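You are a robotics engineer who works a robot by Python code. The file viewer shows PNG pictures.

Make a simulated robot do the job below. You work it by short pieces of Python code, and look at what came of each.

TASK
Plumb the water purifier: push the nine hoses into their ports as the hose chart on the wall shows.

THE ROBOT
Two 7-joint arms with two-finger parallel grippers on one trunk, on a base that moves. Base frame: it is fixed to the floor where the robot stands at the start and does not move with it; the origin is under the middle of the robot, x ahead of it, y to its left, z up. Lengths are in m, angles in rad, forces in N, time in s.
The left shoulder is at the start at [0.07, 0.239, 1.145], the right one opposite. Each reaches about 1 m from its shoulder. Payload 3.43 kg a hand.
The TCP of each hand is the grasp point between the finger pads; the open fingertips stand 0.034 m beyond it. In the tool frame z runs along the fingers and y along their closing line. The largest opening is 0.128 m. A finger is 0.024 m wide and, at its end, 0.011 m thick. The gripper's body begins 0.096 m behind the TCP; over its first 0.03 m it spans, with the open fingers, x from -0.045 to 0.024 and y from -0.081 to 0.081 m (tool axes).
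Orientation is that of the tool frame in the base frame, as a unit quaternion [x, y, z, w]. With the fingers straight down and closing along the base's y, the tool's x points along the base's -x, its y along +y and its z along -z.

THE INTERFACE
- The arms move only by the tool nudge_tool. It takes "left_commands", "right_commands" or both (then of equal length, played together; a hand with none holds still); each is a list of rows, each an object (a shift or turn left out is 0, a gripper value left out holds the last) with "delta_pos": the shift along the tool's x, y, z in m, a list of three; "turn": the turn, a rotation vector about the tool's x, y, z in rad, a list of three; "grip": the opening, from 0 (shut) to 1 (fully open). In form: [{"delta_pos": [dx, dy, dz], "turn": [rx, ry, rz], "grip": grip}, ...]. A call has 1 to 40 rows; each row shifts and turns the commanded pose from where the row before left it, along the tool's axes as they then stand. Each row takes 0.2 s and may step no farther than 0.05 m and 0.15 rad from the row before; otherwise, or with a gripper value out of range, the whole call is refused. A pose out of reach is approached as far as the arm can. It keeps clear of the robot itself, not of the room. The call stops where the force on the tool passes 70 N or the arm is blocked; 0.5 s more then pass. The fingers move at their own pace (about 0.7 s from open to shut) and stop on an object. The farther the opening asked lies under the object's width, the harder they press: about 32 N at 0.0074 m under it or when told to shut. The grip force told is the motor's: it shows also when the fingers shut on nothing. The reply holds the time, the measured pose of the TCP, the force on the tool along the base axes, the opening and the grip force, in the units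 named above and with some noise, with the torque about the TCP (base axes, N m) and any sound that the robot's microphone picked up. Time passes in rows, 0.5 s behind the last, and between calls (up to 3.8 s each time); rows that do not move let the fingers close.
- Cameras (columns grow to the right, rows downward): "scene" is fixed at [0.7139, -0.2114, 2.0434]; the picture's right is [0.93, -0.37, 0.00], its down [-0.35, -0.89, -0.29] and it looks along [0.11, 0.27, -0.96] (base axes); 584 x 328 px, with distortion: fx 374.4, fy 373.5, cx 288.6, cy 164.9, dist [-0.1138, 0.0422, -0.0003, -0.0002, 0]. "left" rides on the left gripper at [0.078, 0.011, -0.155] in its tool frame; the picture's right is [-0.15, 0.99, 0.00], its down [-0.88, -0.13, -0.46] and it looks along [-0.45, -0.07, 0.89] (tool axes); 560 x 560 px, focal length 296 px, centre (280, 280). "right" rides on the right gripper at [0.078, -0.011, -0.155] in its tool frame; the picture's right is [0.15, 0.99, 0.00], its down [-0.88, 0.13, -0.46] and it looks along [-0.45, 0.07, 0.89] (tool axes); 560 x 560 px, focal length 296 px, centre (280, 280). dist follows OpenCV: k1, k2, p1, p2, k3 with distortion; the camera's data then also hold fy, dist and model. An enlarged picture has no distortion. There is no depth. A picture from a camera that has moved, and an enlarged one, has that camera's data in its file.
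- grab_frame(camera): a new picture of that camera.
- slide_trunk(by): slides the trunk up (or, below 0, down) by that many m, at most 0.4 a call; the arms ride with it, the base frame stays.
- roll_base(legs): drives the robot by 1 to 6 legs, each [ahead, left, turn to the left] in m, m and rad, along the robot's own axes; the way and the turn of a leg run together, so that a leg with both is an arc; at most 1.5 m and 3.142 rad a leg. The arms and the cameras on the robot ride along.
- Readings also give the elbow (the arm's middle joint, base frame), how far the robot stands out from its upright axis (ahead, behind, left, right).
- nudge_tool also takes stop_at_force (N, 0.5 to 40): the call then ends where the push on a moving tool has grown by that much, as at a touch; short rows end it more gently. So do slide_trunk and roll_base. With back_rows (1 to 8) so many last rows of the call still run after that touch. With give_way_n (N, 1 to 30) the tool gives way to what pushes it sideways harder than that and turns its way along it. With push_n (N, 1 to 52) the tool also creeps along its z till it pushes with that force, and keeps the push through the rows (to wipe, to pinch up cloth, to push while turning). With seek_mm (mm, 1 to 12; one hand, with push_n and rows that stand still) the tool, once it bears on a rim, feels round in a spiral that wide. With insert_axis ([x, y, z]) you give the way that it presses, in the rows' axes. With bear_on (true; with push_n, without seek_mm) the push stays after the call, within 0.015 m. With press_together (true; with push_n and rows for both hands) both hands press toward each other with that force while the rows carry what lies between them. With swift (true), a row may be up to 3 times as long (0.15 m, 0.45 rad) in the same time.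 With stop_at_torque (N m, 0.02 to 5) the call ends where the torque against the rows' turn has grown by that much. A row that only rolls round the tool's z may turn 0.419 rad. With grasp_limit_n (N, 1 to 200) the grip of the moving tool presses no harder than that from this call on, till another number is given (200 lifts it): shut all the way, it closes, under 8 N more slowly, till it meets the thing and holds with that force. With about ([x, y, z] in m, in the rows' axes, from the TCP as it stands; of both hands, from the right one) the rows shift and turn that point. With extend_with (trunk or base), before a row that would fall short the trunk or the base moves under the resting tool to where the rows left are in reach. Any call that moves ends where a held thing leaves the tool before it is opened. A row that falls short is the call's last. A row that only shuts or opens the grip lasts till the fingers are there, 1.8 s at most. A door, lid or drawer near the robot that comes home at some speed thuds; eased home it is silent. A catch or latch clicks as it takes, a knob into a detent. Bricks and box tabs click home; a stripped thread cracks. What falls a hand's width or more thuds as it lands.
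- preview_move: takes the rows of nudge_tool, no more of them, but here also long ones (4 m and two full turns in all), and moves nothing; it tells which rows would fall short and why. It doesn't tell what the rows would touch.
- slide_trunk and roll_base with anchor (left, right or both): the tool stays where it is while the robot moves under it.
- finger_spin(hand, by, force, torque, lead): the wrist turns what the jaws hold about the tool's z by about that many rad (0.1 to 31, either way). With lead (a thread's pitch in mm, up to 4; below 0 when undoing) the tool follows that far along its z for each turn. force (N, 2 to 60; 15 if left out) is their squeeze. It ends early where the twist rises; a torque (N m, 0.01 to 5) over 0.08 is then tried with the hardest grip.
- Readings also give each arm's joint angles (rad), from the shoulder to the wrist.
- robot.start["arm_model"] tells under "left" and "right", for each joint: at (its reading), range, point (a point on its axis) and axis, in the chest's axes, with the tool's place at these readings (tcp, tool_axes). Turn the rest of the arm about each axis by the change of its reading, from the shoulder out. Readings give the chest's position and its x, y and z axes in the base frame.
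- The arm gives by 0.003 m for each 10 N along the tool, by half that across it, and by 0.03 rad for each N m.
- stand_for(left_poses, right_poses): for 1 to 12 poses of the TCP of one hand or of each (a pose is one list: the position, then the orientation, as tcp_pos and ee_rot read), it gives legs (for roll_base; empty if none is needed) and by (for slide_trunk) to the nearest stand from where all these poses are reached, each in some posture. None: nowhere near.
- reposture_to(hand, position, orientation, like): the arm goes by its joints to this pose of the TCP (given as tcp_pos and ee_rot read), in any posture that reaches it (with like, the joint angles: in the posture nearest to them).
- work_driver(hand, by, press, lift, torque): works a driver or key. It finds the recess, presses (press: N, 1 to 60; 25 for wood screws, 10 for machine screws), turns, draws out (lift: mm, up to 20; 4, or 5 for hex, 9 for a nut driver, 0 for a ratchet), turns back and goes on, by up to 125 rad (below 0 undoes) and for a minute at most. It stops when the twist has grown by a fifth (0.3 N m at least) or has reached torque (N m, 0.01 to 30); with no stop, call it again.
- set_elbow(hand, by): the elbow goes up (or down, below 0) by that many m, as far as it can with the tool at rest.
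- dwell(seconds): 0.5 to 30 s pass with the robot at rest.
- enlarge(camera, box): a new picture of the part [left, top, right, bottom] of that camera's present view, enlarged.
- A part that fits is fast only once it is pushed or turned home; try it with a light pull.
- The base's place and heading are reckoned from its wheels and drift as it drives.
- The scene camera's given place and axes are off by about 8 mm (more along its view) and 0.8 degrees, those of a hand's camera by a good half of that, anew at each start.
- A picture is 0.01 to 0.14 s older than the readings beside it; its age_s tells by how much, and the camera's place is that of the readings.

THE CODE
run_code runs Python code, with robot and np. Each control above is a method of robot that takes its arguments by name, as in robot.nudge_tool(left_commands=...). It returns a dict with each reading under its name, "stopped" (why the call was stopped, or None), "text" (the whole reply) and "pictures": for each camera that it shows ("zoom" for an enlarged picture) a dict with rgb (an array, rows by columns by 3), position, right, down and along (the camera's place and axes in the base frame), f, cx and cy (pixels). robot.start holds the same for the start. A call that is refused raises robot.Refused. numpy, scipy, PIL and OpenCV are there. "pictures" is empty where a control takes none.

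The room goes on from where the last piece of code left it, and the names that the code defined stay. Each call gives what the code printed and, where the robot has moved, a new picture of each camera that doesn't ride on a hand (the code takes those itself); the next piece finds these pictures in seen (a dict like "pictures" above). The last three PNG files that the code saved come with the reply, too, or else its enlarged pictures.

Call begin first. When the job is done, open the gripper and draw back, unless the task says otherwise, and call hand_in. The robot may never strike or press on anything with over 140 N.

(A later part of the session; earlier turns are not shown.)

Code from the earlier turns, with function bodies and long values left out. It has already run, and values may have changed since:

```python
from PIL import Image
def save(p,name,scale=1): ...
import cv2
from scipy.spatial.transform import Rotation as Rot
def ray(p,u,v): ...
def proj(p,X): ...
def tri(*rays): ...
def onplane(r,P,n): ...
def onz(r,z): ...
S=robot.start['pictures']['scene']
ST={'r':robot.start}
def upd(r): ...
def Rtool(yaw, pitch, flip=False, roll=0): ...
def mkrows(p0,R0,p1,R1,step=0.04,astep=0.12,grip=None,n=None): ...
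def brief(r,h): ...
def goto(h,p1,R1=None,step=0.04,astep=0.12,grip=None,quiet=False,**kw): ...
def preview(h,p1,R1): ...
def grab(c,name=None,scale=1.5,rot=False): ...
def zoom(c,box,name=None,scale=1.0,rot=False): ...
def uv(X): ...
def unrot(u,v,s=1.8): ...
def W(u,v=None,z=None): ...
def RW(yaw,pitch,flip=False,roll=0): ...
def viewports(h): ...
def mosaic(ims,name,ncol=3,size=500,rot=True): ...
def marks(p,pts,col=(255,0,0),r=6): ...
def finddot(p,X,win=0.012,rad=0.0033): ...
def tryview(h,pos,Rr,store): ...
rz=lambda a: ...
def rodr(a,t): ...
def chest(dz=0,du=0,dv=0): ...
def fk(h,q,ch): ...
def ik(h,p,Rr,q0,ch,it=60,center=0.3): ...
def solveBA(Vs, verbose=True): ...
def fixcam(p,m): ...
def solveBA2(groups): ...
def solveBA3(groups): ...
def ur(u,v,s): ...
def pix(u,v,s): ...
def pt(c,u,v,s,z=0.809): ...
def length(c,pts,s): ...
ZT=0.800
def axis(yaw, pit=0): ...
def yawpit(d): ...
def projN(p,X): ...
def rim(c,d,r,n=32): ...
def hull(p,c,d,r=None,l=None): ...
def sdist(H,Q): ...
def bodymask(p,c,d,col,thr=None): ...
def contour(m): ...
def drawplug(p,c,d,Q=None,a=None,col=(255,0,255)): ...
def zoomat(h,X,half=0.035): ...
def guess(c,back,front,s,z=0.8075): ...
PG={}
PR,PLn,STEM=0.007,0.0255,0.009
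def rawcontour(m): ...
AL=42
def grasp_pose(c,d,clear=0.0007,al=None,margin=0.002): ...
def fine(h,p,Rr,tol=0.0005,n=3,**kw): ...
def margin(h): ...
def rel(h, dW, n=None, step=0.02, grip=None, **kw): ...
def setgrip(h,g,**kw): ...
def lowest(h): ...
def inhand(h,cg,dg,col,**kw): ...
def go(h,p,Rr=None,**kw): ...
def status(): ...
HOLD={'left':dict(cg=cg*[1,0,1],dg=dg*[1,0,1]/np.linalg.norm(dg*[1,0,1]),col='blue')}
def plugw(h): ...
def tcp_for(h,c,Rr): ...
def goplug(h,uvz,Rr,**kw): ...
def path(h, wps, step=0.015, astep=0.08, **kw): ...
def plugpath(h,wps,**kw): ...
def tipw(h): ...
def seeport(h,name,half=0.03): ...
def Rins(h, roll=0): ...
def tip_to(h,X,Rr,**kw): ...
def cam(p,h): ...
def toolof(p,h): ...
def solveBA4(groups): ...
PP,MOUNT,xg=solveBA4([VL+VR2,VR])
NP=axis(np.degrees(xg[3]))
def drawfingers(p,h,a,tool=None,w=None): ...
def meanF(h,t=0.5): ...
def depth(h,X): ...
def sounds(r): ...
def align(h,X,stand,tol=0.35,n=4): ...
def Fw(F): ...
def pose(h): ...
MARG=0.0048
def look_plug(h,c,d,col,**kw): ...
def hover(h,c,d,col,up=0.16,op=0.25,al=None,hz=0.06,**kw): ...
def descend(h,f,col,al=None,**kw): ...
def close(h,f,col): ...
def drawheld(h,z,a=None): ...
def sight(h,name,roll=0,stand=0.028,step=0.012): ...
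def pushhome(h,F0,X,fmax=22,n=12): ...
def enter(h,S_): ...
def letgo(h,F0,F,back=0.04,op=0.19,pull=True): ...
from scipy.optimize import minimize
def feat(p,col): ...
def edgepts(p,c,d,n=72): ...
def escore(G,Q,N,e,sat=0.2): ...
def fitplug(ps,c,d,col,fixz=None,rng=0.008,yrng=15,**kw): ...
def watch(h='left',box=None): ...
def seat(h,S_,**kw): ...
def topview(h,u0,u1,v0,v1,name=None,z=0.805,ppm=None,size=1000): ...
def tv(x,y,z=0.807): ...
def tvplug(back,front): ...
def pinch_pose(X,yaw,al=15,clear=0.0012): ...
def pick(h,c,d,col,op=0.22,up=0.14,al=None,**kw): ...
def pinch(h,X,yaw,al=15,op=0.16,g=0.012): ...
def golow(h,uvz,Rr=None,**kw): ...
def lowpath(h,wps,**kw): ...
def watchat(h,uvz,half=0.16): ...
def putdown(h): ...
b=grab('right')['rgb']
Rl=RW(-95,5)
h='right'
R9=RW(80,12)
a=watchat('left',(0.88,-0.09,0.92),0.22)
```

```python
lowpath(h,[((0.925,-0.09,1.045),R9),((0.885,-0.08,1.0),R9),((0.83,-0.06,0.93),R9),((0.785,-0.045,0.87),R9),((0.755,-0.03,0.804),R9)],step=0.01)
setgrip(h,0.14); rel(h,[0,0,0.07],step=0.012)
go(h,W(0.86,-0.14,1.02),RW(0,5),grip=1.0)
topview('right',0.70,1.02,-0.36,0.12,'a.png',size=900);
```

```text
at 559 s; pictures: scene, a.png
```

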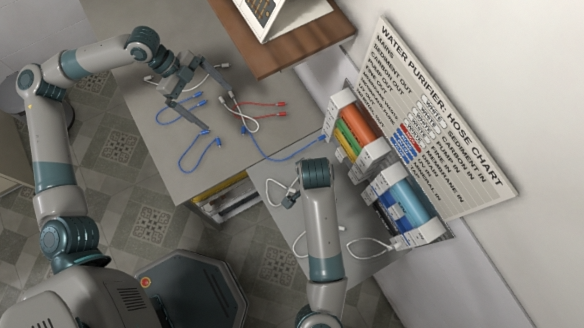

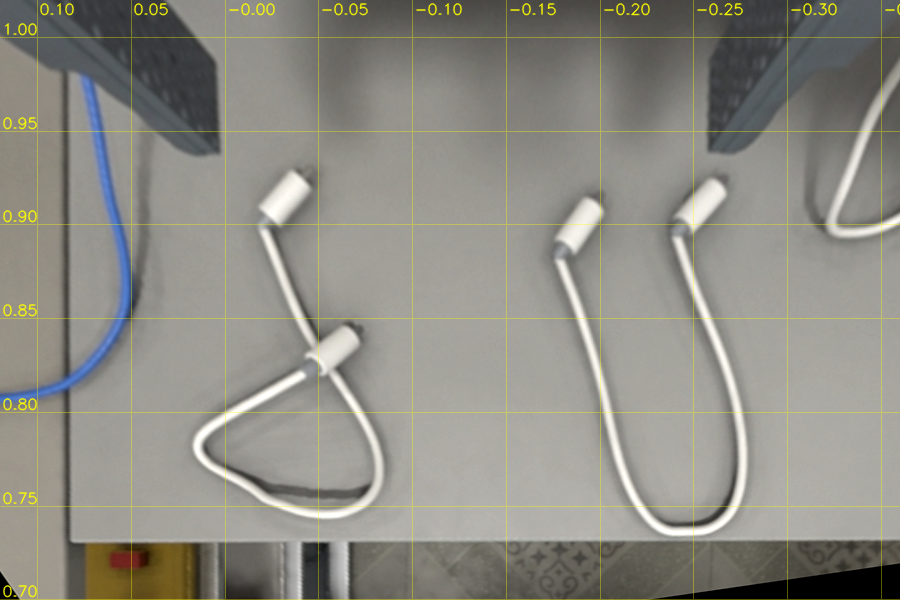

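```python
def refine_rest(p,c,d,col,z0):
    y0,_=yawpit(d); F=feat(p,col); s=p['f']/((c-p['position'])@p['along'])/1000
    def unp(x):
        pit=x[3]*3; return np.r_[c[:2]+x[:2]/1e3,z0+PR+abs(np.sin(np.radians(pit)))*PLn/2],axis(y0+x[2]*3,pit)
    best=None
    for p0 in (0,-1.3,1.3):
        x=np.array([0,0,0,p0],float)
        for bl,e in [(0.4,0.6),(0.18,0.3)]:
            G=cv2.GaussianBlur(F,(0,0),bl*s)
            o=minimize(lambda x:-escore(G,*edgepts(p,*unp(x)),e*s).mean()+0.02*abs(x[3]),x,method='Nelder-Mead',options=dict(initial_simplex=np.vstack([x,x+np.eye(4)*e]),xatol=0.03,fatol=1e-4,maxfev=300)); x=o.x
        if best is None or o.fun<best[0]: best=(o.fun,x)
    cc,dd=unp(best[1]); return dict(c=cc,d=dd,rms=-best[0],Q=[None])
def descend(h,f,col,al=None,**kw):
    p,Rr=grasp_pose(f['c'],f['d'],clear=0.020,margin=MARG,al=al); go(h,p,Rr,step=0.015)
    z=zoomat(h,f['c']); f=fitplug([z],f['c'],f['d'],col,fixz=ZT+PR,**kw)
    p,_=grasp_pose(f['c'],f['d'],clear=0.004,margin=MARG,al=al); r=rel(h,p-z['tool'][0],step=0.004,stop_at_force=5)
    if not r['stopped']: r=rel(h,[0,0,-0.012],n=16,stop_at_force=3)
    z=zoomat(h,f['c']); pT,RT=z['tool']; zl=(pT+RT.apply([0.012,0,0.034]))[2]
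    f=fitplug([z],f['c'],f['d'],col,fixz=zl+PR,**kw); f=refine_rest(z,f['c'],f['d'],col,zl); f['im']=drawplug(z,f['c'],f['d'])
    p,_=grasp_pose(f['c'],f['d'],margin=MARG,al=al); e=p-pT; e[2]=0.0008
    f['shift']=e; f['cg']=RT.inv().apply(f['c']-pT-e); f['dg']=RT.inv().apply(f['d']); f['touch']=bool(r['stopped']) and abs(zl-ZT)<0.003
    print('  touch',f['touch'],'z %.4f'%zl,'shift',(RT.inv().apply(e)*1000).round(1),'cg',(f['cg']*1000).round(1),'pitch %.1f'%yawpit(f['d'])[1],'score %.2f'%f['rms']); return f
PG['W4a']=tvplug((566,246),(592,203)); PG['W4b']=tvplug((686,221),(718,183))
ca=tvplug((270,216),(301,176))
go('right',W(0.78,-0.40,1.05),RW(40,40))
h='left'; go(h,W(0.85,0.02,1.05),RW(-40,AL))
ims=pick(h,*ca,'white')
plugpath(h,[((0.93,-0.045,0.875),RW(-10,AL))],step=0.01)
S_=sight(h,'MAINS')
mosaic(ims+[S_['im'],watchat('right',(0.86,-0.06,0.84),0.17)],'a.png',2,520); status()
```

```text
plug [ 0.9136 -0.0345  0.807 ] yaw -41.3 rms 0.74 moved [-0.8 -1.7  0. ]
  touch True z 0.8007 shift [ 0.5  0.4 -1.5] cg [ 0.4  0.6 35.7] pitch 1.4 score 0.77
  width 0.0123 0.0124 None
   MAINS seen-model [-0.   0.5  1.3] port-tip [28.8 -2.1 -0.1]
left tcp [ 0.941 -0.047  0.906] elb [0.62 0.25 1.13] F [0.2, -0.3, 0.0] w 0.0124 marg [1.42 0.99 0.87 0.76 2.05 0.8  1.64]
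right tcp [ 0.779 -0.401  1.05 ] elb [ 0.51 -0.79  1.14] F [0.8, 0.0, -0.4] w 0.1277 marg [1.44 1.4  1.32 0.34 1.48 0.81 2.49]
at 578 s; pictures: scene, a.png
```

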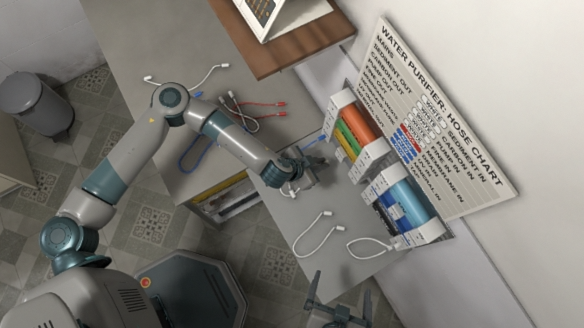

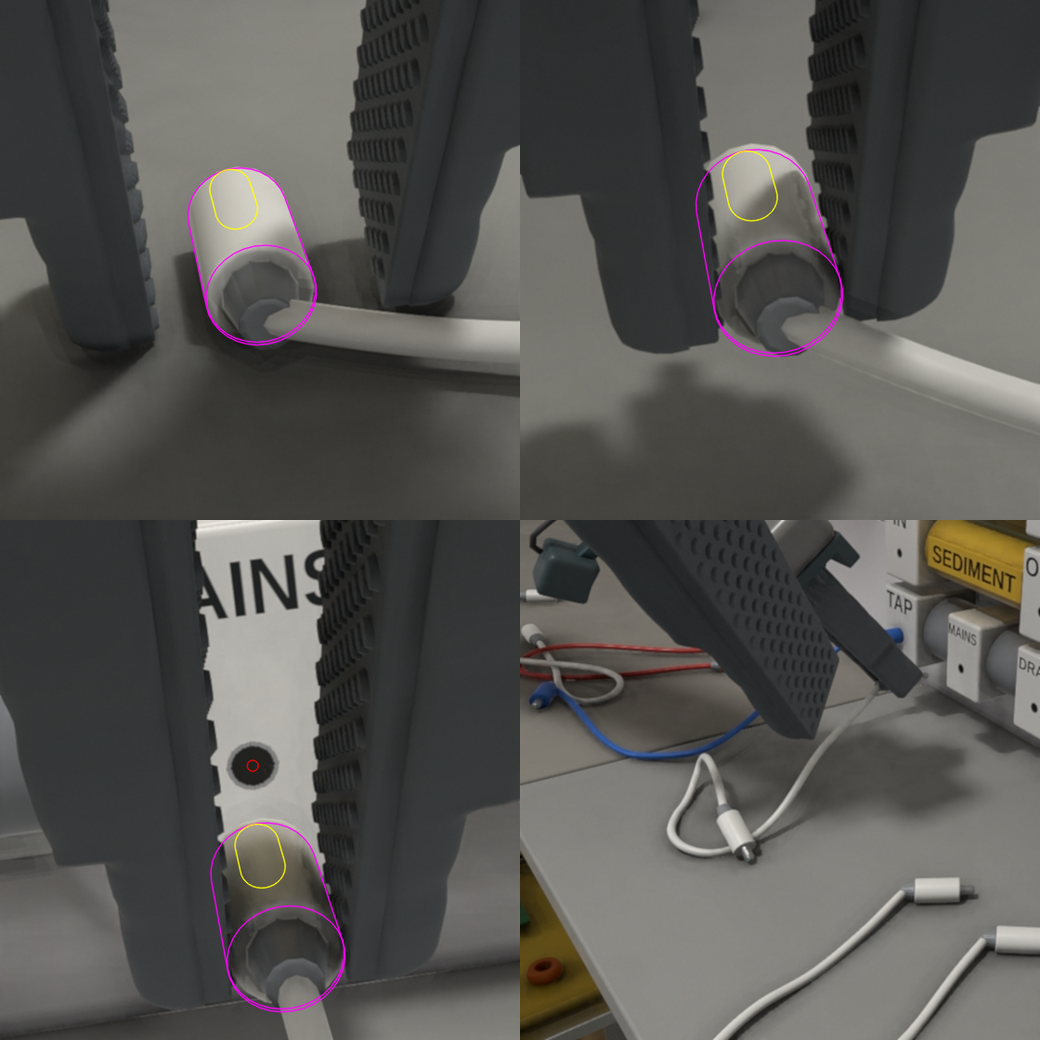

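```python
def retreat(h,d=0.07):
    pT,RT=pose(h); return go(h,pT+RT.apply([0,0,-d]),step=0.015)
S_['e'][2]-=0.0005
ok,im=seat(h,S_); print(ok)
if ok:
    retreat(h); go(h,W(0.84,-0.05,1.02),RW(0,5),grip=1.0); mosaic([im],'b.png',1,400)
    topview('left',0.70,1.0,-0.25,0.12,'a.png',size=800)
```

```text
entered [ 3.6 -0.8 -0.1] [-0.9 -0.8 -1.3] []
    [ 3.5 -0.9 -0.4] [-2.9 -0.7 -0.4]  []
    [ 3.7 -0.6 -0.6] [-7.5  0.5  1.3]  []
    [ 4.8  0.2 -1.2] [-9.6  0.8  1.4]  []
    [ 7.6 -0.8 -1.3] [-9.8  0.5  0.9]  ['heard: snap']
   pull [ 3.5 -0.7 -2. ] moved -1.1 mm
True
at 598 s; pictures: scene, b.png, a.png
```

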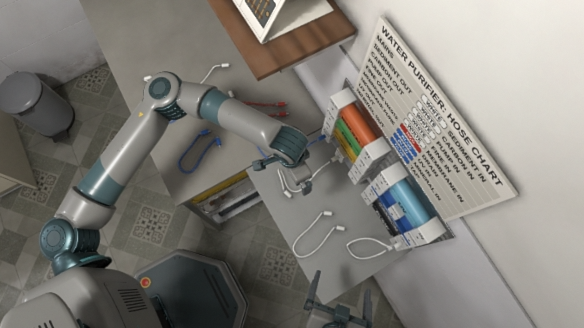

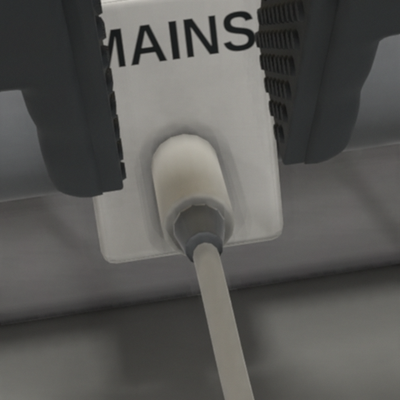

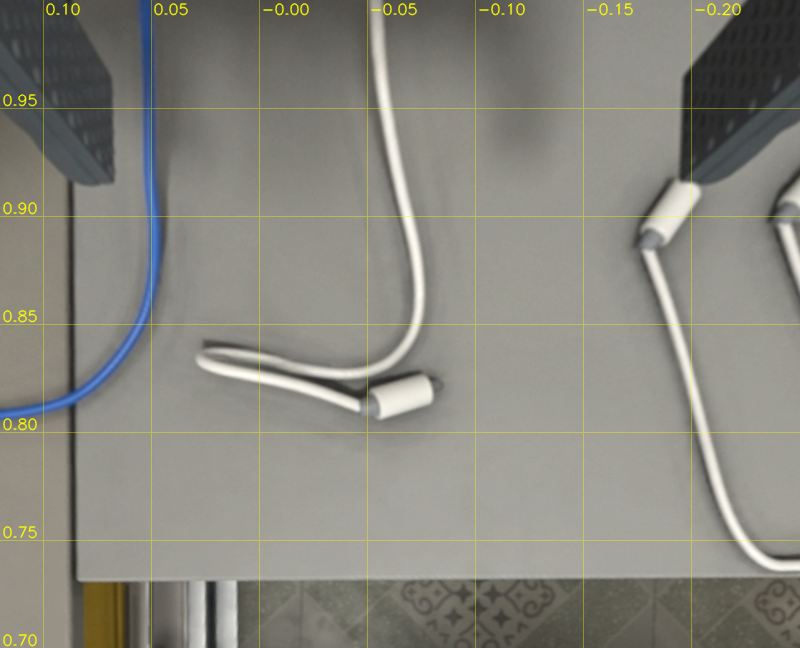

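```python
za=zoomat('left',W(0.825,-0.03,0.82),0.08); zb=zoomat('right',W(0.825,-0.03,0.82),0.08)
f=fitplug([za,zb],*tvplug((376,404),(430,388)),'white'); print(uv(f['c']),yawpit(f['d']),f['rms'])
mosaic([drawplug(za,f['c'],f['d']),drawplug(zb,f['c'],f['d'])],'a.png',2,560)
```

```text
[ 0.8158 -0.0652  0.8092] (np.float64(-72.54449687318144), np.float64(-9.799450099247263)) 0.5537310838699341
at 598 s; pictures: a.png
```

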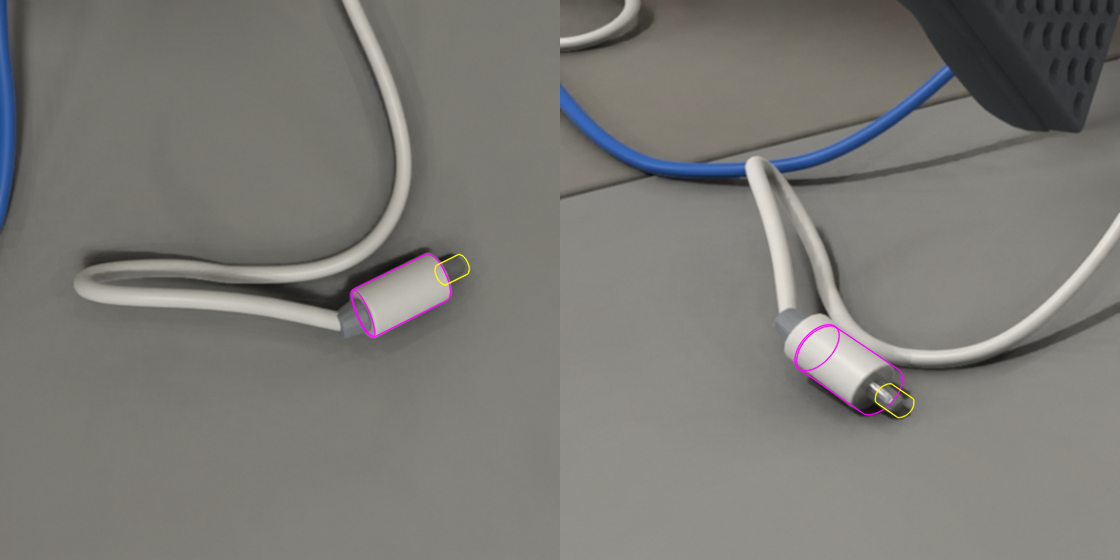

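```python
def px(u,v,s=1.0): return pix(u,v,s)
A,e1=tri(ray(za,*px(342,321)),ray(zb,*px(786-560,312))); B,e2=tri(ray(za,*px(80,285)),ray(zb,*px(756-560,162))); print(uv(A),e1,uv(B),e2)
X=onplane(ray(za,*px(250,301)),A,np.cross(B-A,axis(0))); print('pinch',uv(X))
h='left'; Rr=RW(-100,5)
p=X-[0,0,0.007]-Rr.apply([0,0,0.034]); print(uv(p))
go(h,p+[0,0,0.06],Rr,grip=0.15); r=go(h,p,Rr,step=0.008,stop_at_force=3)
a=zoomat(h,X,0.06)['rgb']; r=setgrip(h,0.012); print(r['left_width'])
if r['left_width']>0.003:
    L0=uv(lowest(h)); print(L0)
    lowpath(h,[((L0[0]-0.03,L0[1],L0[2]),RW(-85,5)),((0.765,L0[1]+0.005,0.804),RW(-65,5))],step=0.006,astep=0.06)
setgrip(h,0.15); rel(h,[0,0,0.06],step=0.012)
go(h,W(0.84,-0.05,1.02),RW(0,5),grip=1.0); mosaic([a],'b.png',1,400)
topview('left',0.70,1.0,-0.25,0.12,'a.png',size=800);
```

```text
[ 0.8082 -0.0468  0.8211] [0.0009348745688202728, 0.0009348745688201808] [0.8265 0.0229 0.8311] [0.0012200053775207117, 0.001220005377520605]
pinch [ 0.8176 -0.0225  0.8246]
[ 0.8181 -0.0196  0.8514]
0.0037
[ 0.8193 -0.0109  0.8177]
at 613 s; pictures: scene, b.png, a.png
```

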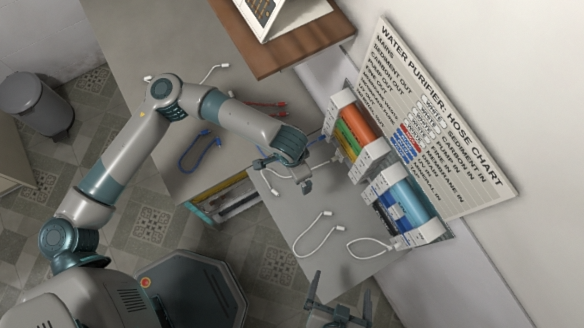

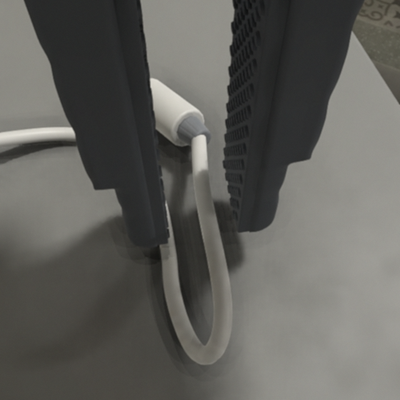

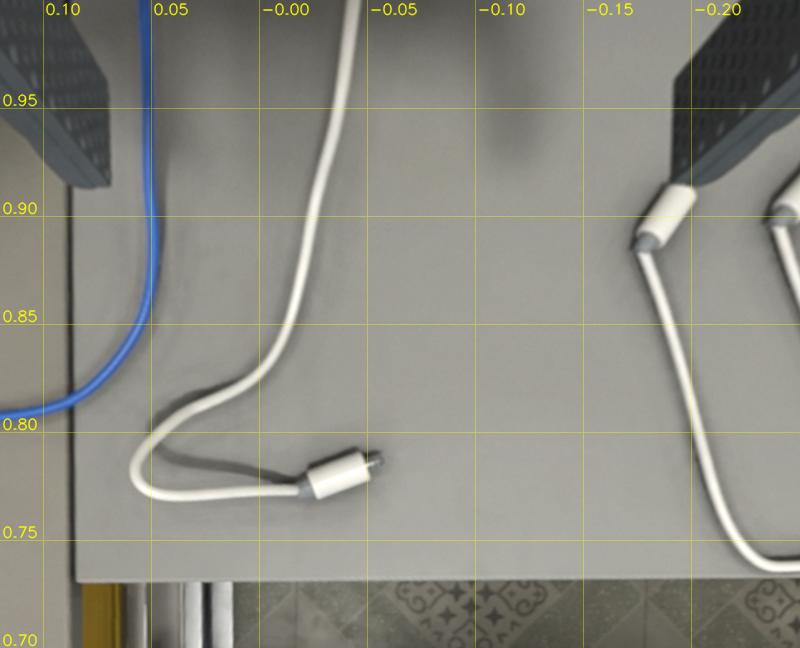

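```python
h='left'
ims=pick(h,*tvplug((310,484),(366,463)),'white')
c,d=plugw(h); zb=zoomat('right',c,0.04)
mosaic(ims+[drawplug(zb,c,d)],'a.png',3,500); status()
```

```text
plug [ 0.7791 -0.0368  0.807 ] yaw -68.4 rms 0.70 moved [-1.7 -0.7  0. ]
  touch True z 0.8008 shift [ 3.1  1.3 -3.9] cg [ 0.2 -0.3 35.6] pitch 2.2 score 0.70
  width 0.0122 0.0122 None
left tcp [ 0.77  -0.014  0.859] elb [0.48 0.38 1.06] F [-0.3, 0.4, -0.7] w 0.0122 marg [1.77 1.42 1.19 0.55 1.28 1.18 2.64]
right tcp [ 0.779 -0.4    1.05 ] elb [ 0.51 -0.79  1.14] F [0.0, 0.5, -0.6] w 0.1277 marg [1.44 1.4  1.32 0.35 1.48 0.81 2.49]
at 625 s; pictures: scene, a.png
```

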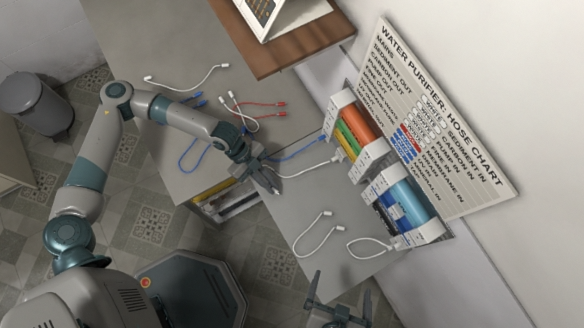

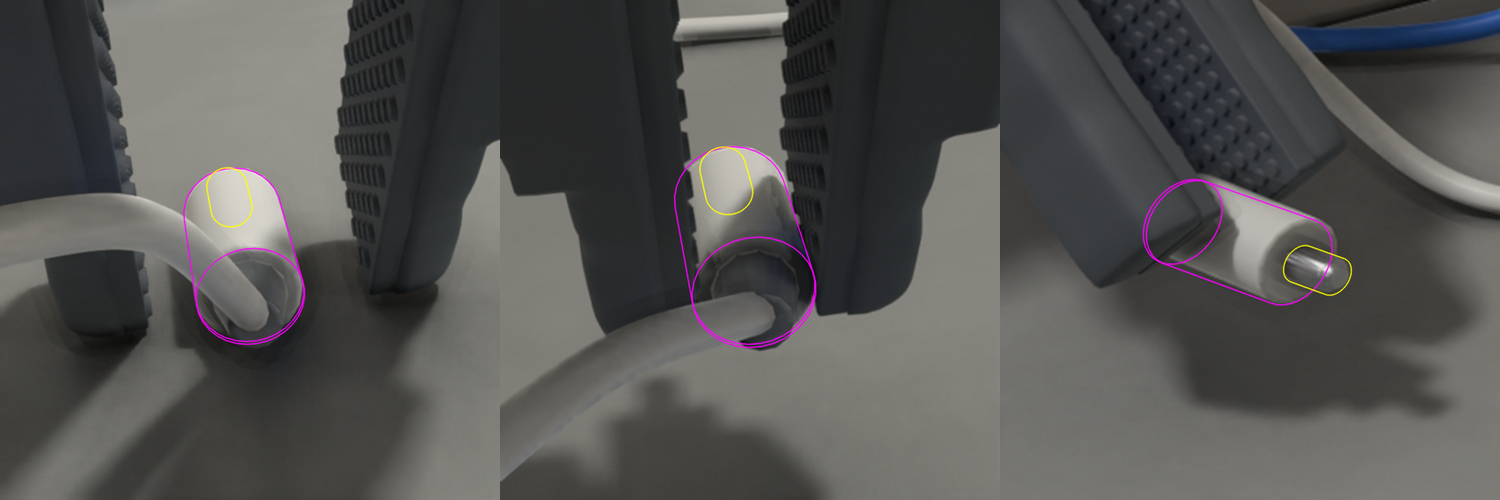

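```python
Ri=Rins(h)
plugpath(h,[((0.80,-0.02,0.90),RW(-40,AL)),((0.87,0.02,0.95),Ri)],step=0.012)
S_=sight(h,'SED_IN'); S_['e'][2]-=0.0003
im=None
if S_['ok']:
    ok,im=seat(h,S_); print(ok)
    if ok: retreat(h)
mosaic([S_['im']]+([im] if im is not None else [])+[watchat('right',(0.9,-0.02,0.88),0.17)],'a.png',3,500); status()
```

```text
SED_IN seen-model [-0.   0.1  0.1] port-tip [26.3 -2.5  0.2]
   entered [ 2.8 -0.8  0.8] [-2.4  0.9  0.1] []
    [ 2.7 -0.7  0.8] [-5.6 -0.2  0. ]  []
    [ 2.8 -0.6  0.8] [-8.7  0.7  0.4]  []
    [ 4.  -0.4 -0.4] [-11.6   1.    1.6]  []
    [ 7.8 -0.8  0.4] [-9.9  1.3  0.3]  ['heard: snap']
   pull [4.8 1.4 0.4] moved 0.9 mm
True
left tcp [0.905 0.034 1.061] elb [0.58 0.31 1.14] F [-0.3, 0.7, -0.3] w 0.0241 marg [1.41 1.16 1.31 0.65 1.83 0.48 1.96]
right tcp [ 0.778 -0.4    1.051] elb [ 0.51 -0.79  1.14] F [-0.2, -0.3, 0.1] w 0.1277 marg [1.42 1.4  1.32 0.35 1.46 0.8  2.49]
at 648 s; pictures: scene, a.png
```

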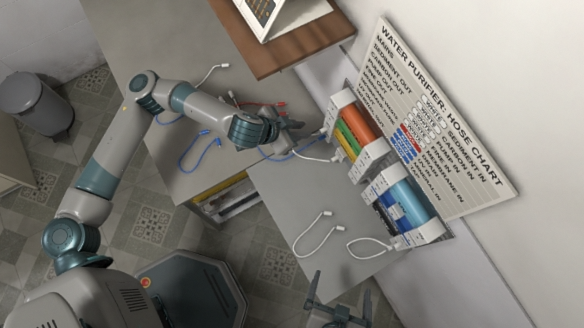

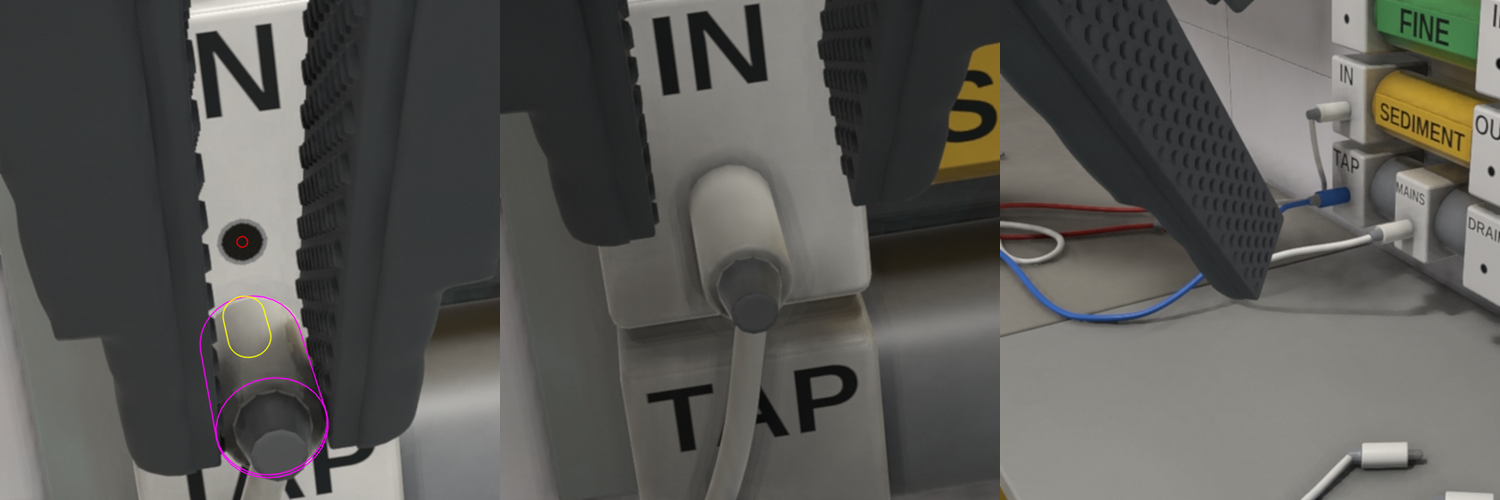

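```python
def close(h,f,col):
    rel(h,f['shift'],n=2); r=setgrip(h,0.0); w=r[h+'_width']
    dg=f['dg']*[1,0,1]; HOLD[h]=dict(cg=f['cg']*[1,0,1]+RW(0,AL).inv().apply([0,0,0.0004]),dg=dg/np.linalg.norm(dg),col=col)
    r=rel(h,[0,0,0.025],step=0.008); print('  width',w,r[h+'_width'],r['stopped'])
    assert 0.0105<r[h+'_width']<0.014
    z=zoomat(h,plugw(h)[0],0.03); return drawheld(h,z)
go('left',W(0.76,0.16,1.10),RW(-50,40),grip=1.0)
h='right'; go(h,W(0.86,-0.22,1.05),RW(-15,AL))
ims=pick(h,*PG['W4a'],'white')
plugpath(h,[((0.93,-0.205,0.875),RW(-5,AL))],step=0.01)
S_=sight(h,'PUMP_OUT')
mosaic(ims+[S_['im']],'a.png',3,480); status()
```

```text
plug [ 0.901  -0.1884  0.807 ] yaw -35.2 rms 0.73 moved [1.5 0.4 0. ]
  touch True z 0.7989 shift [ 1.6 -1.  -2.5] cg [ 0.1  0.1 35.6] pitch 2.6 score 0.79
  width 0.0124 0.0124 None
  port not seen
   PUMP_OUT seen-model [0. 0. 0.] port-tip [29.   2.4  0.3]
left tcp [0.76  0.161 1.1  ] elb [0.39 0.44 1.15] F [-0.1, 1.1, -0.2] w 0.1281 marg [1.52 1.28 1.53 0.59 1.03 0.72 2.8 ]
right tcp [ 0.942 -0.216  0.905] elb [ 0.67 -0.53  1.15] F [-1.3, -0.1, -0.3] w 0.0124 marg [1.39 0.68 0.82 0.93 1.99 0.75 1.53]
at 668 s; pictures: scene, a.png
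```

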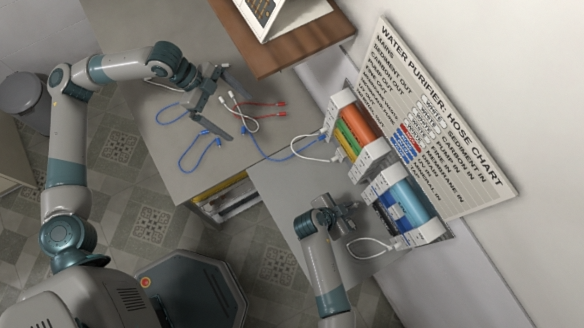

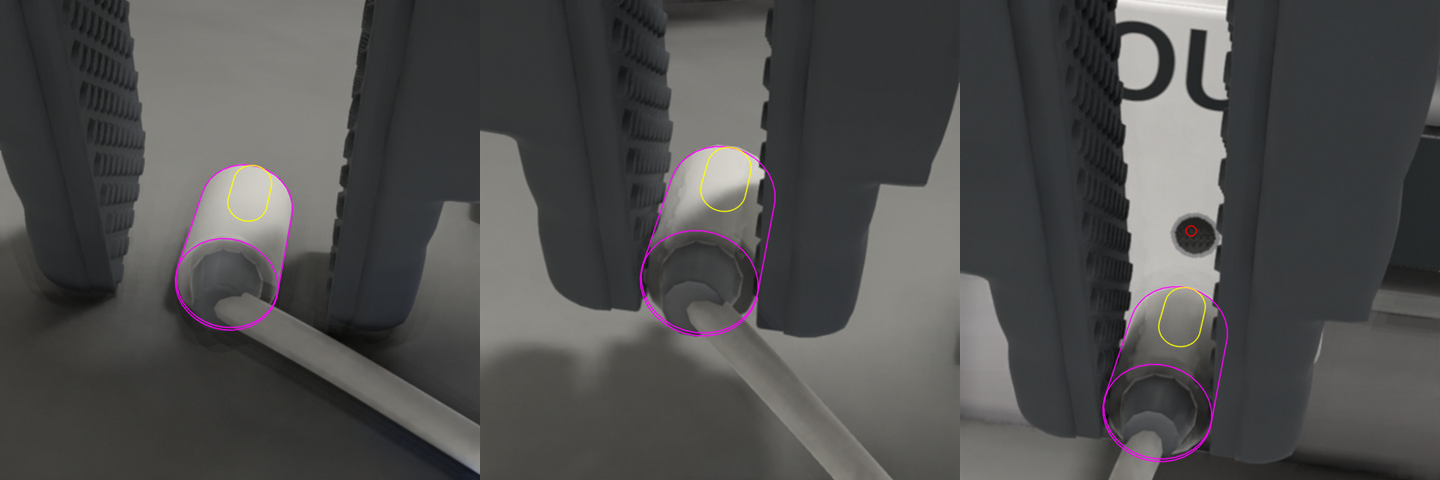

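```python
def sight(h,name,roll=0,stand=0.028,step=0.012,**kw):
    Ri=Rins(h,roll); off=Ri.apply([0,0.0036 if h=='left' else -0.0036,0])
    r=tip_to(h,PP[name]-NP*stand+off,Ri,step=step,astep=0.08,**kw); upd(robot.dwell(seconds=0.5))
    Xs,z=seeport(h,name,0.04); pT,RT=z['tool']; tip=pT+RT.apply(HOLD[h]['cg']+HOLD[h]['dg']*(PLn/2+STEM))
    S_=dict(name=name,ok=Xs is not None,im=drawheld(h,z,marks(z,[Xs if Xs is not None else PP[name]])),z=z,tip=tip)
    if Xs is None: print('  port not seen'); Xs=PP[name]
    S_['X']=Xs; S_['e']=Xs-tip; print('  ',name,'seen-model',((uv(Xs)-uv(PP[name]))*1000).round(1),'port-tip',(uv(S_['e'])*1000).round(1)); return S_
S_['e']+=W(0,-0.0004,-0.0005)
ok,im=seat(h,S_); print(ok)
if ok:
    retreat(h); go(h,W(0.85,-0.17,1.05),RW(0,5),grip=1.0); mosaic([im],'b.png',1,400)
    topview('right',0.70,1.02,-0.42,0.12,'a.png',size=900)
```

```text
entered [ 2.7 -0.3 -1.3] [-2.4 -0.1  0. ] []
    [ 3.  -0.3 -1. ] [-4.1 -1.2 -0.4]  []
    [ 3.3  0.1 -1. ] [-9.3 -2.9  1.3]  []
    [ 4.9  0.5 -0.4] [-11.5  -1.6   0. ]  []
    [ 6.6 -0.1 -0.3] [-8.5 -3.6 -0.2]  []
    [ 9.3 -0.4 -1.1] [-10.   -2.4   0.4]  ['heard: snap']
   pull [ 5.7 -2.1  1. ] moved -0.5 mm
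True
at 687 s; pictures: scene, b.png, a.png
```

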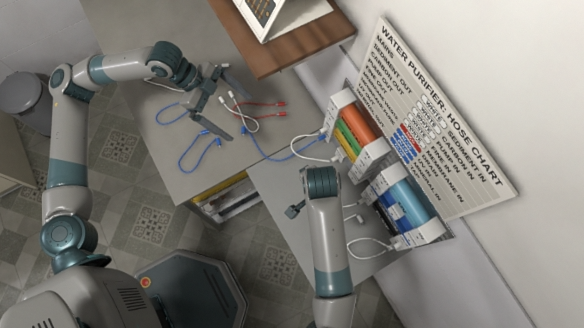

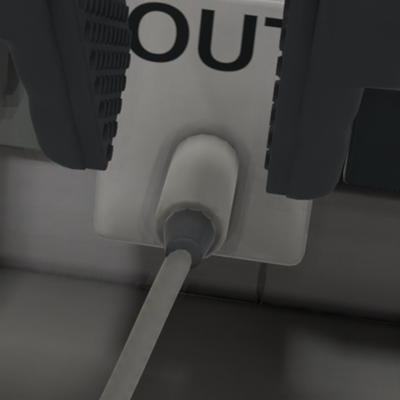

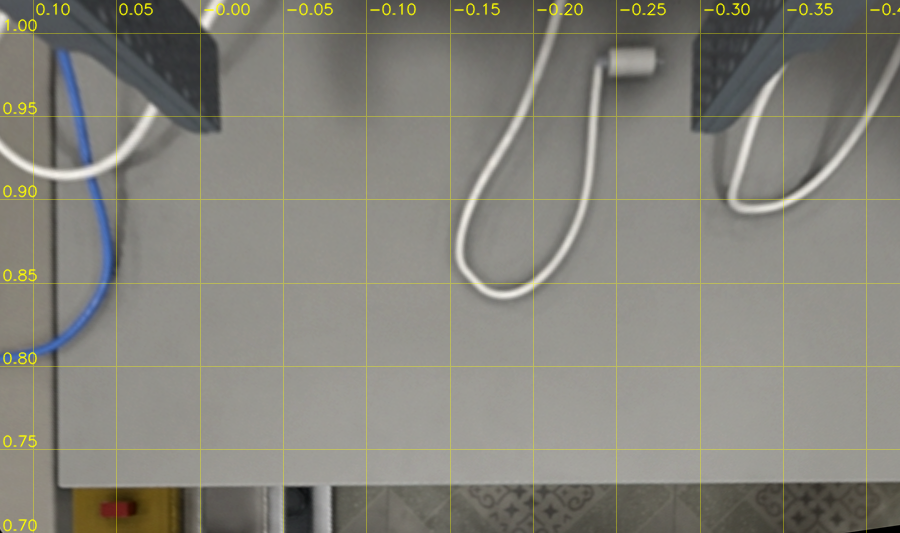

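```python
h='right'
a=pinch(h,tv(590,150,0.804),-3,al=25,op=0.15)
lowpath(h,[((0.90,-0.238,0.806),RW(0,25)),((0.84,-0.27,0.806),RW(20,20)),((0.775,-0.305,0.803),RW(25,15))],step=0.008,astep=0.06)
setgrip(h,0.15); rel(h,[0,0,0.06],step=0.012)
go(h,W(0.84,-0.22,1.05),RW(0,5),grip=1.0); mosaic([a],'b.png',1,350)
topview('right',0.70,1.02,-0.44,0.06,'a.png',size=800)
go(h,W(0.78,-0.45,1.10),RW(35,40))
go('left',W(0.84,0.26,1.04),RW(0,5))
topview('left',0.66,1.02,0.05,0.46,'c.png',size=800);
```

```text
pinch z 0.8001 True
  w 0.0036 32.2
at 712 s; pictures: scene, b.png, a.png, c.png
```

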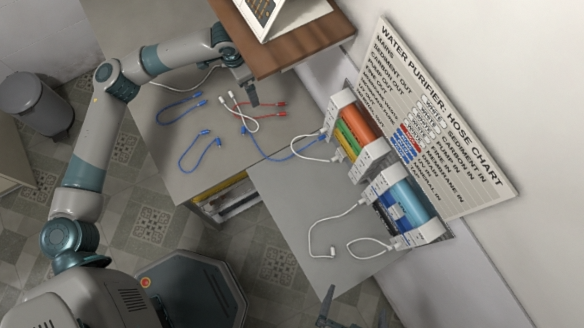

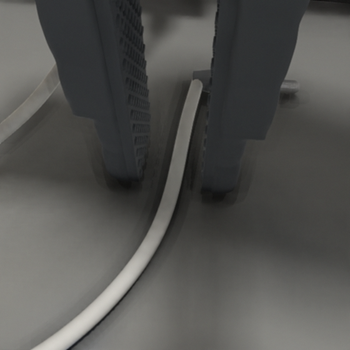

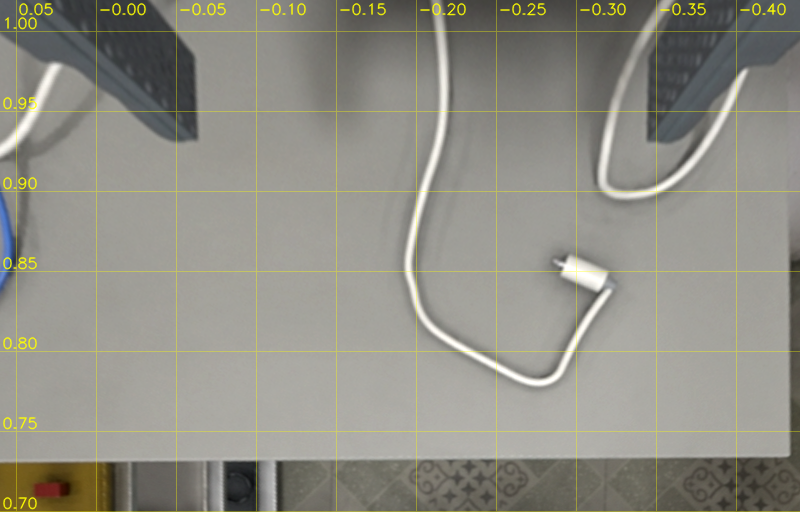

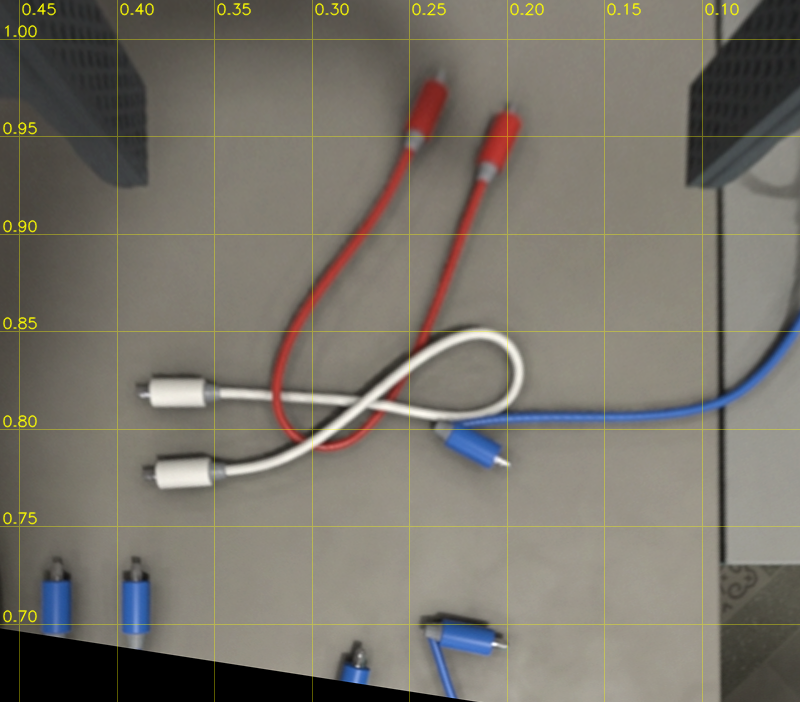

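```python
print(meanF('left'),ST['r']['left_torque']); status()
_,_,pts,_=fk('left',ST['r']['left_joint angles'],chest()); print([uv(x).round(3) for x in pts[3:]])
zs=zoom('scene',[190,10,290,100]); Image.fromarray(zs['rgb']).save('b.png')
go('left',W(0.80,0.26,0.98),RW(0,20))
go('right',W(0.78,-0.25,1.25),RW(55,75))
pr=cam(grab('right','a.png',1.6,rot=True),'right')
```

```text
[ 0.31  0.07 -0.28] [-0.01, 0.01, 0.01]
left tcp [0.841 0.259 1.041] elb [0.52 0.37 1.16] F [-0.1, -0.4, 0.2] w 0.1281 marg [1.35 1.36 1.31 1.1  1.36 0.17 2.57]
right tcp [ 0.782 -0.45   1.101] elb [ 0.47 -0.81  1.2 ] F [0.4, 0.6, -0.4] w 0.1282 marg [1.17 1.48 1.13 0.4  1.34 0.83 2.52]
[array([0.517, 0.366, 1.166]), array([0.623, 0.352, 1.201]), array([0.816, 0.258, 1.279]), array([0.821, 0.258, 1.224])]
at 716 s; pictures: scene, b.png, a.png
```

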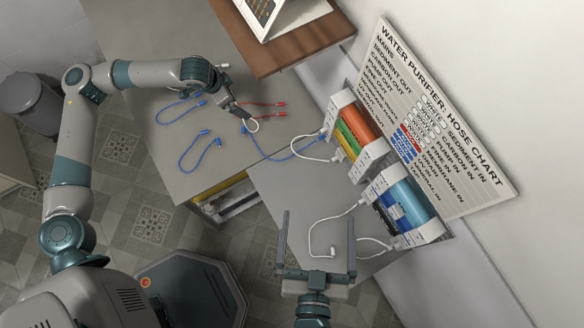

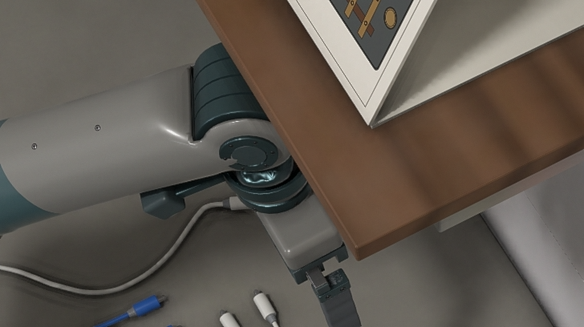

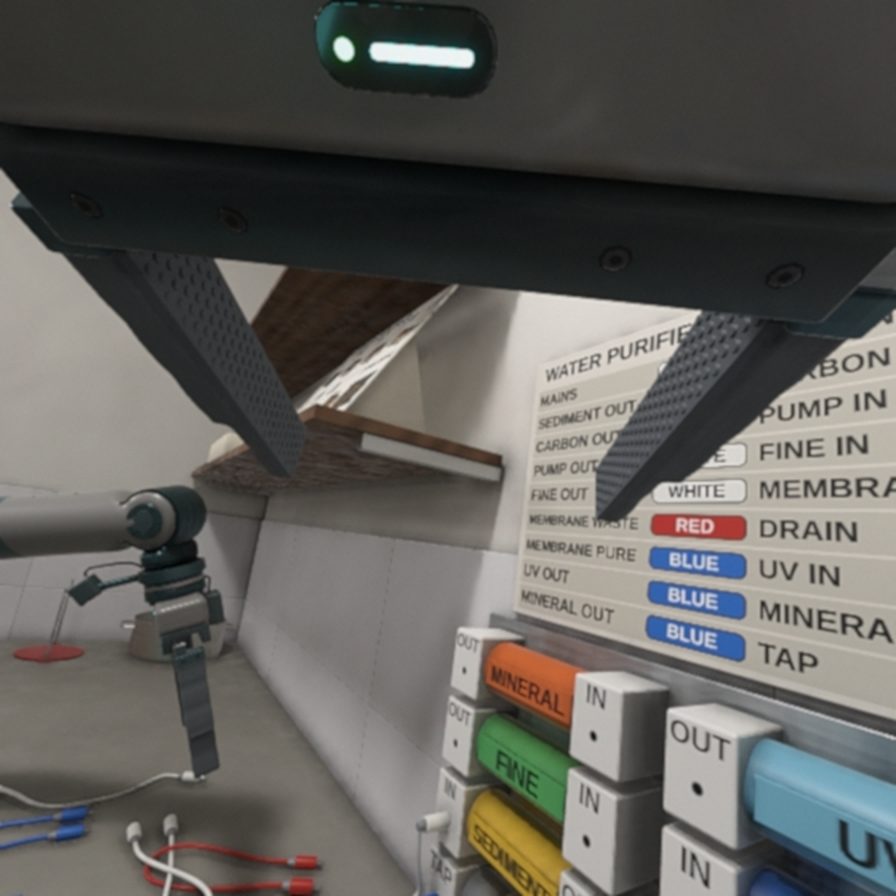

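```python
X,e=tri(ray(S,258,78),ray(pr,*pix(317,406,1.6)));print('top corner',uv(X),e)
Y=onplane(ray(pr,*pix(316,420,1.6)),X,axis(90));print('underside',uv(Y))
print('bracket',uv(onplane(ray(pr,*pix(363,449,1.6)),X+axis(90)*0.02,axis(90))))
```

```text
top corner [0.8217 0.0816 1.3347] [0.0018113476143874884, 0.0018113476143873613]
underside [0.8217 0.0816 1.3197]
bracket [0.8857 0.1016 1.3055]
at 716 s; pictures: none, as the robot has not moved
```

```python
BOX=[((0.82,0.08,1.305),(1.2,1.5,1.9)),((1.013,-0.42,0.85),(1.2,0.07,1.14)),((1.085,-2,0),(1.3,2,2))]
BODY=[((0,0,-0.236),0.06),((0,0,-0.17),0.06),((-0.01,0.06,-0.115),0.04),((-0.01,-0.06,-0.115),0.04),((0.085,0,-0.16),0.035)]
def clearance(p,Rr):
    m=9
    for x,rad in BODY+[((0,0,0.02),0.02)]:
        X=uv(p+Rr.apply(x))
        for k,(lo,hi) in enumerate(BOX):
            if k==1 and x[2]>0: continue
            m=min(m,np.linalg.norm(np.maximum(0,np.maximum(np.array(lo)-X,X-np.array(hi))))-rad)
    return m
_mk=mkrows if '_mk' not in globals() else _mk
def mkrows(p0,R0,p1,R1,*a,**k):
    c0=clearance(p0,R0); rv=(R0.inv()*R1).as_rotvec()
    for t in np.linspace(0.1,1,10):
        c=clearance(p0+(p1-p0)*t,R0*Rot.from_rotvec(rv*t))
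        if c<0.015 and c<c0-0.001: raise RuntimeError('clearance %.3f at %s'%(c,uv(p0+(p1-p0)*t)))
    return _mk(p0,R0,p1,R1,*a,**k)
go('right',W(0.78,-0.25,1.10),RW(55,42))
h='left'
ims=pick(h,*PG['Ra'],'red',up=0.10)
for x,y in [((0.90,0.26,0.93),-15),((0.83,0.27,1.03),-10),((0.79,0.27,1.12),0),((0.78,0.27,1.20),0)]:
    r=goplug(h,x,RW(y,AL),step=0.012,astep=0.1,stop_at_force=5); ims.append(watchat('right',(0.80,0.27,0.88),0.2))
mosaic(ims,'a.png',3,450); status()
```

```text
plug [0.9608 0.2418 0.807 ] yaw -24.2 rms 0.81 moved [-7.3  2.4  0. ]
  touch True z 0.8001 shift [-0.1 -0.4 -0.9] cg [ 0.5  0.2 36. ] pitch 0.0 score 0.85
  width 0.0127 0.0127 None
left tcp [0.756 0.27  1.227] elb [0.4  0.43 1.18] F [0.0, -0.2, 0.0] w 0.0127 marg [1.38 1.32 1.75 0.56 1.46 0.3  2.4 ]
right tcp [ 0.781 -0.25   1.1  ] elb [ 0.58 -0.7   1.21] F [0.1, -0.5, 0.0] w 0.1282 marg [1.23 1.11 1.14 0.47 1.37 0.95 2.54]
at 747 s; pictures: scene, a.png
```

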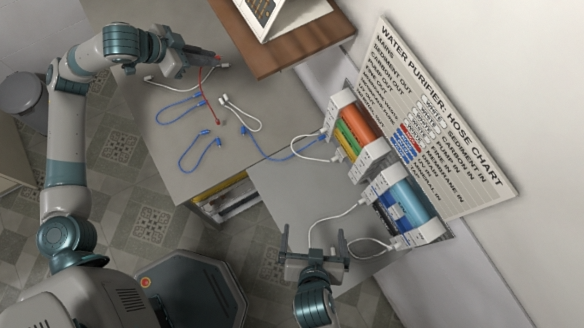

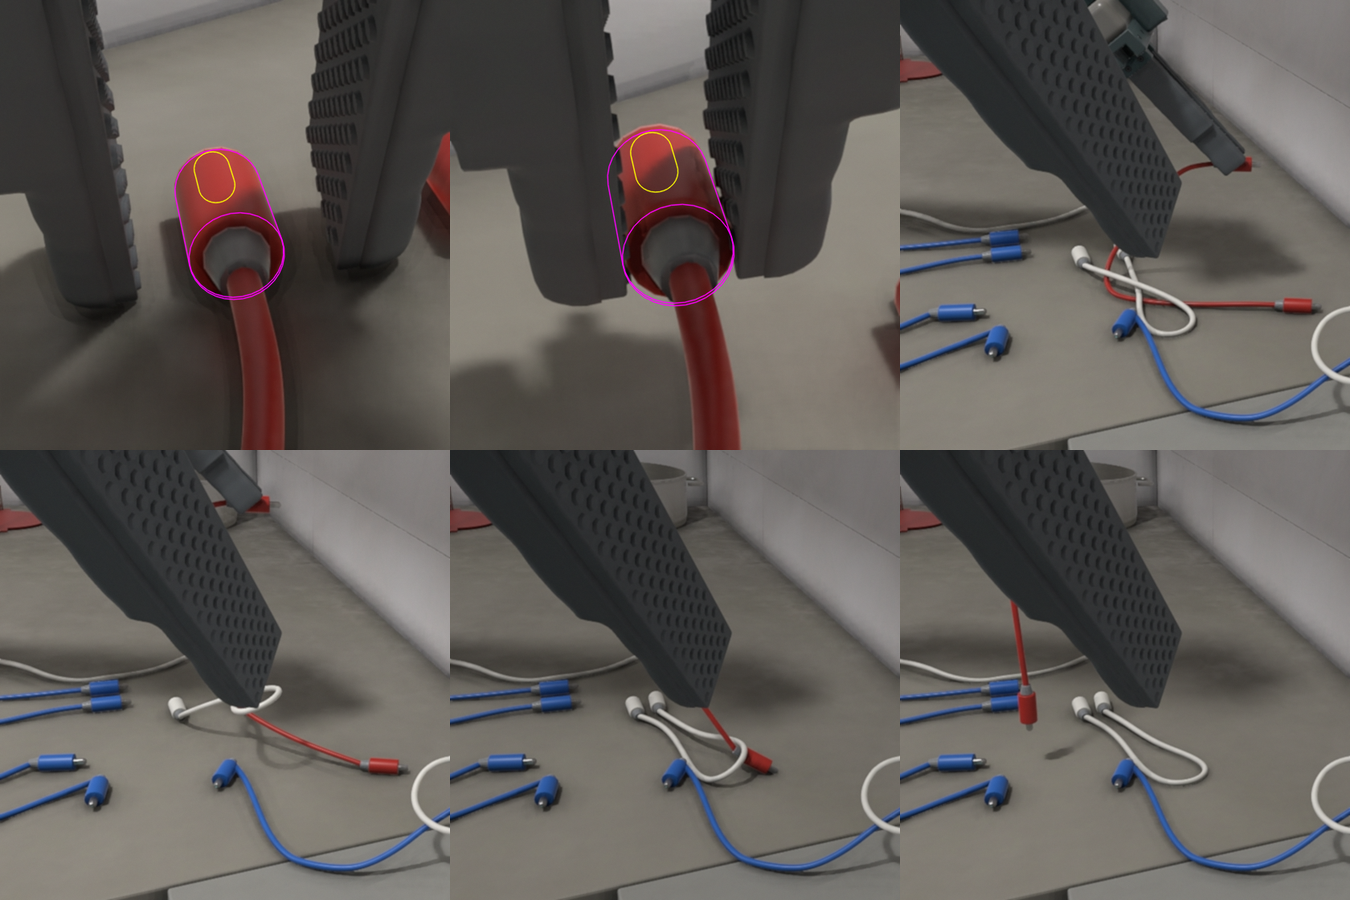

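```python
go('right',W(0.76,-0.48,1.08),RW(40,40))
Ri=Rins(h)
goplug(h,(0.82,0.09,1.20),Ri,step=0.012); upd(robot.dwell(seconds=3))
plugpath(h,[((0.825,0.075,1.17),Ri),((0.83,0.03,1.145),Ri),((0.835,-0.03,1.10),Ri),((0.845,-0.10,1.04),Ri),((0.88,-0.135,0.97),Ri),((0.93,-0.134,0.90),Ri)],step=0.01)
S_=sight(h,'DRAIN'); S_['e'][2]-=0.0003
im=None
if S_['ok']:
    ok,im=seat(h,S_); print(ok)
    if ok:
        retreat(h); go(h,W(0.82,-0.06,1.02),RW(0,8),grip=1.0); topview('left',0.70,1.0,-0.34,0.14,'b.png',size=800)
mosaic([S_['im']]+([im] if im is not None else []),'a.png',2,450); status()
```

```text
DRAIN seen-model [-0.   1.1  0.1] port-tip [25.8 -4.8  0. ]
   entered [ 3.6 -1.6 -0.4] [ 0.6  1.1 -0.3] []
    [ 4.8 -2.   0.2] [-3.1  1.  -0.1]  []
    [ 4.3 -2.   0.3] [-6.2  1.6 -1.4]  []
    [ 4.7 -2.2 -1.3] [-10.1   2.6  -1. ]  []
    [ 7.5 -1.3 -0.6] [-9.3  1.  -0.8]  []
    [ 8.9 -0.7  0.1] [-10.4   2.1  -1.5]  ['heard: snap']
   pull [ 4.6  0.7 -2.7] moved 0.5 mm
True
left tcp [ 0.821 -0.059  1.019] elb [0.63 0.23 1.16] F [0.4, 0.8, 0.5] w 0.1279 marg [1.39 0.94 1.28 0.8  1.38 0.21 1.85]
right tcp [ 0.76  -0.482  1.08 ] elb [ 0.43 -0.83  1.18] F [-0.5, -0.6, 0.3] w 0.1282 marg [1.29 1.37 1.21 0.36 1.28 0.87 2.7 ]
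at 789 s; pictures: scene, b.png, a.png
```

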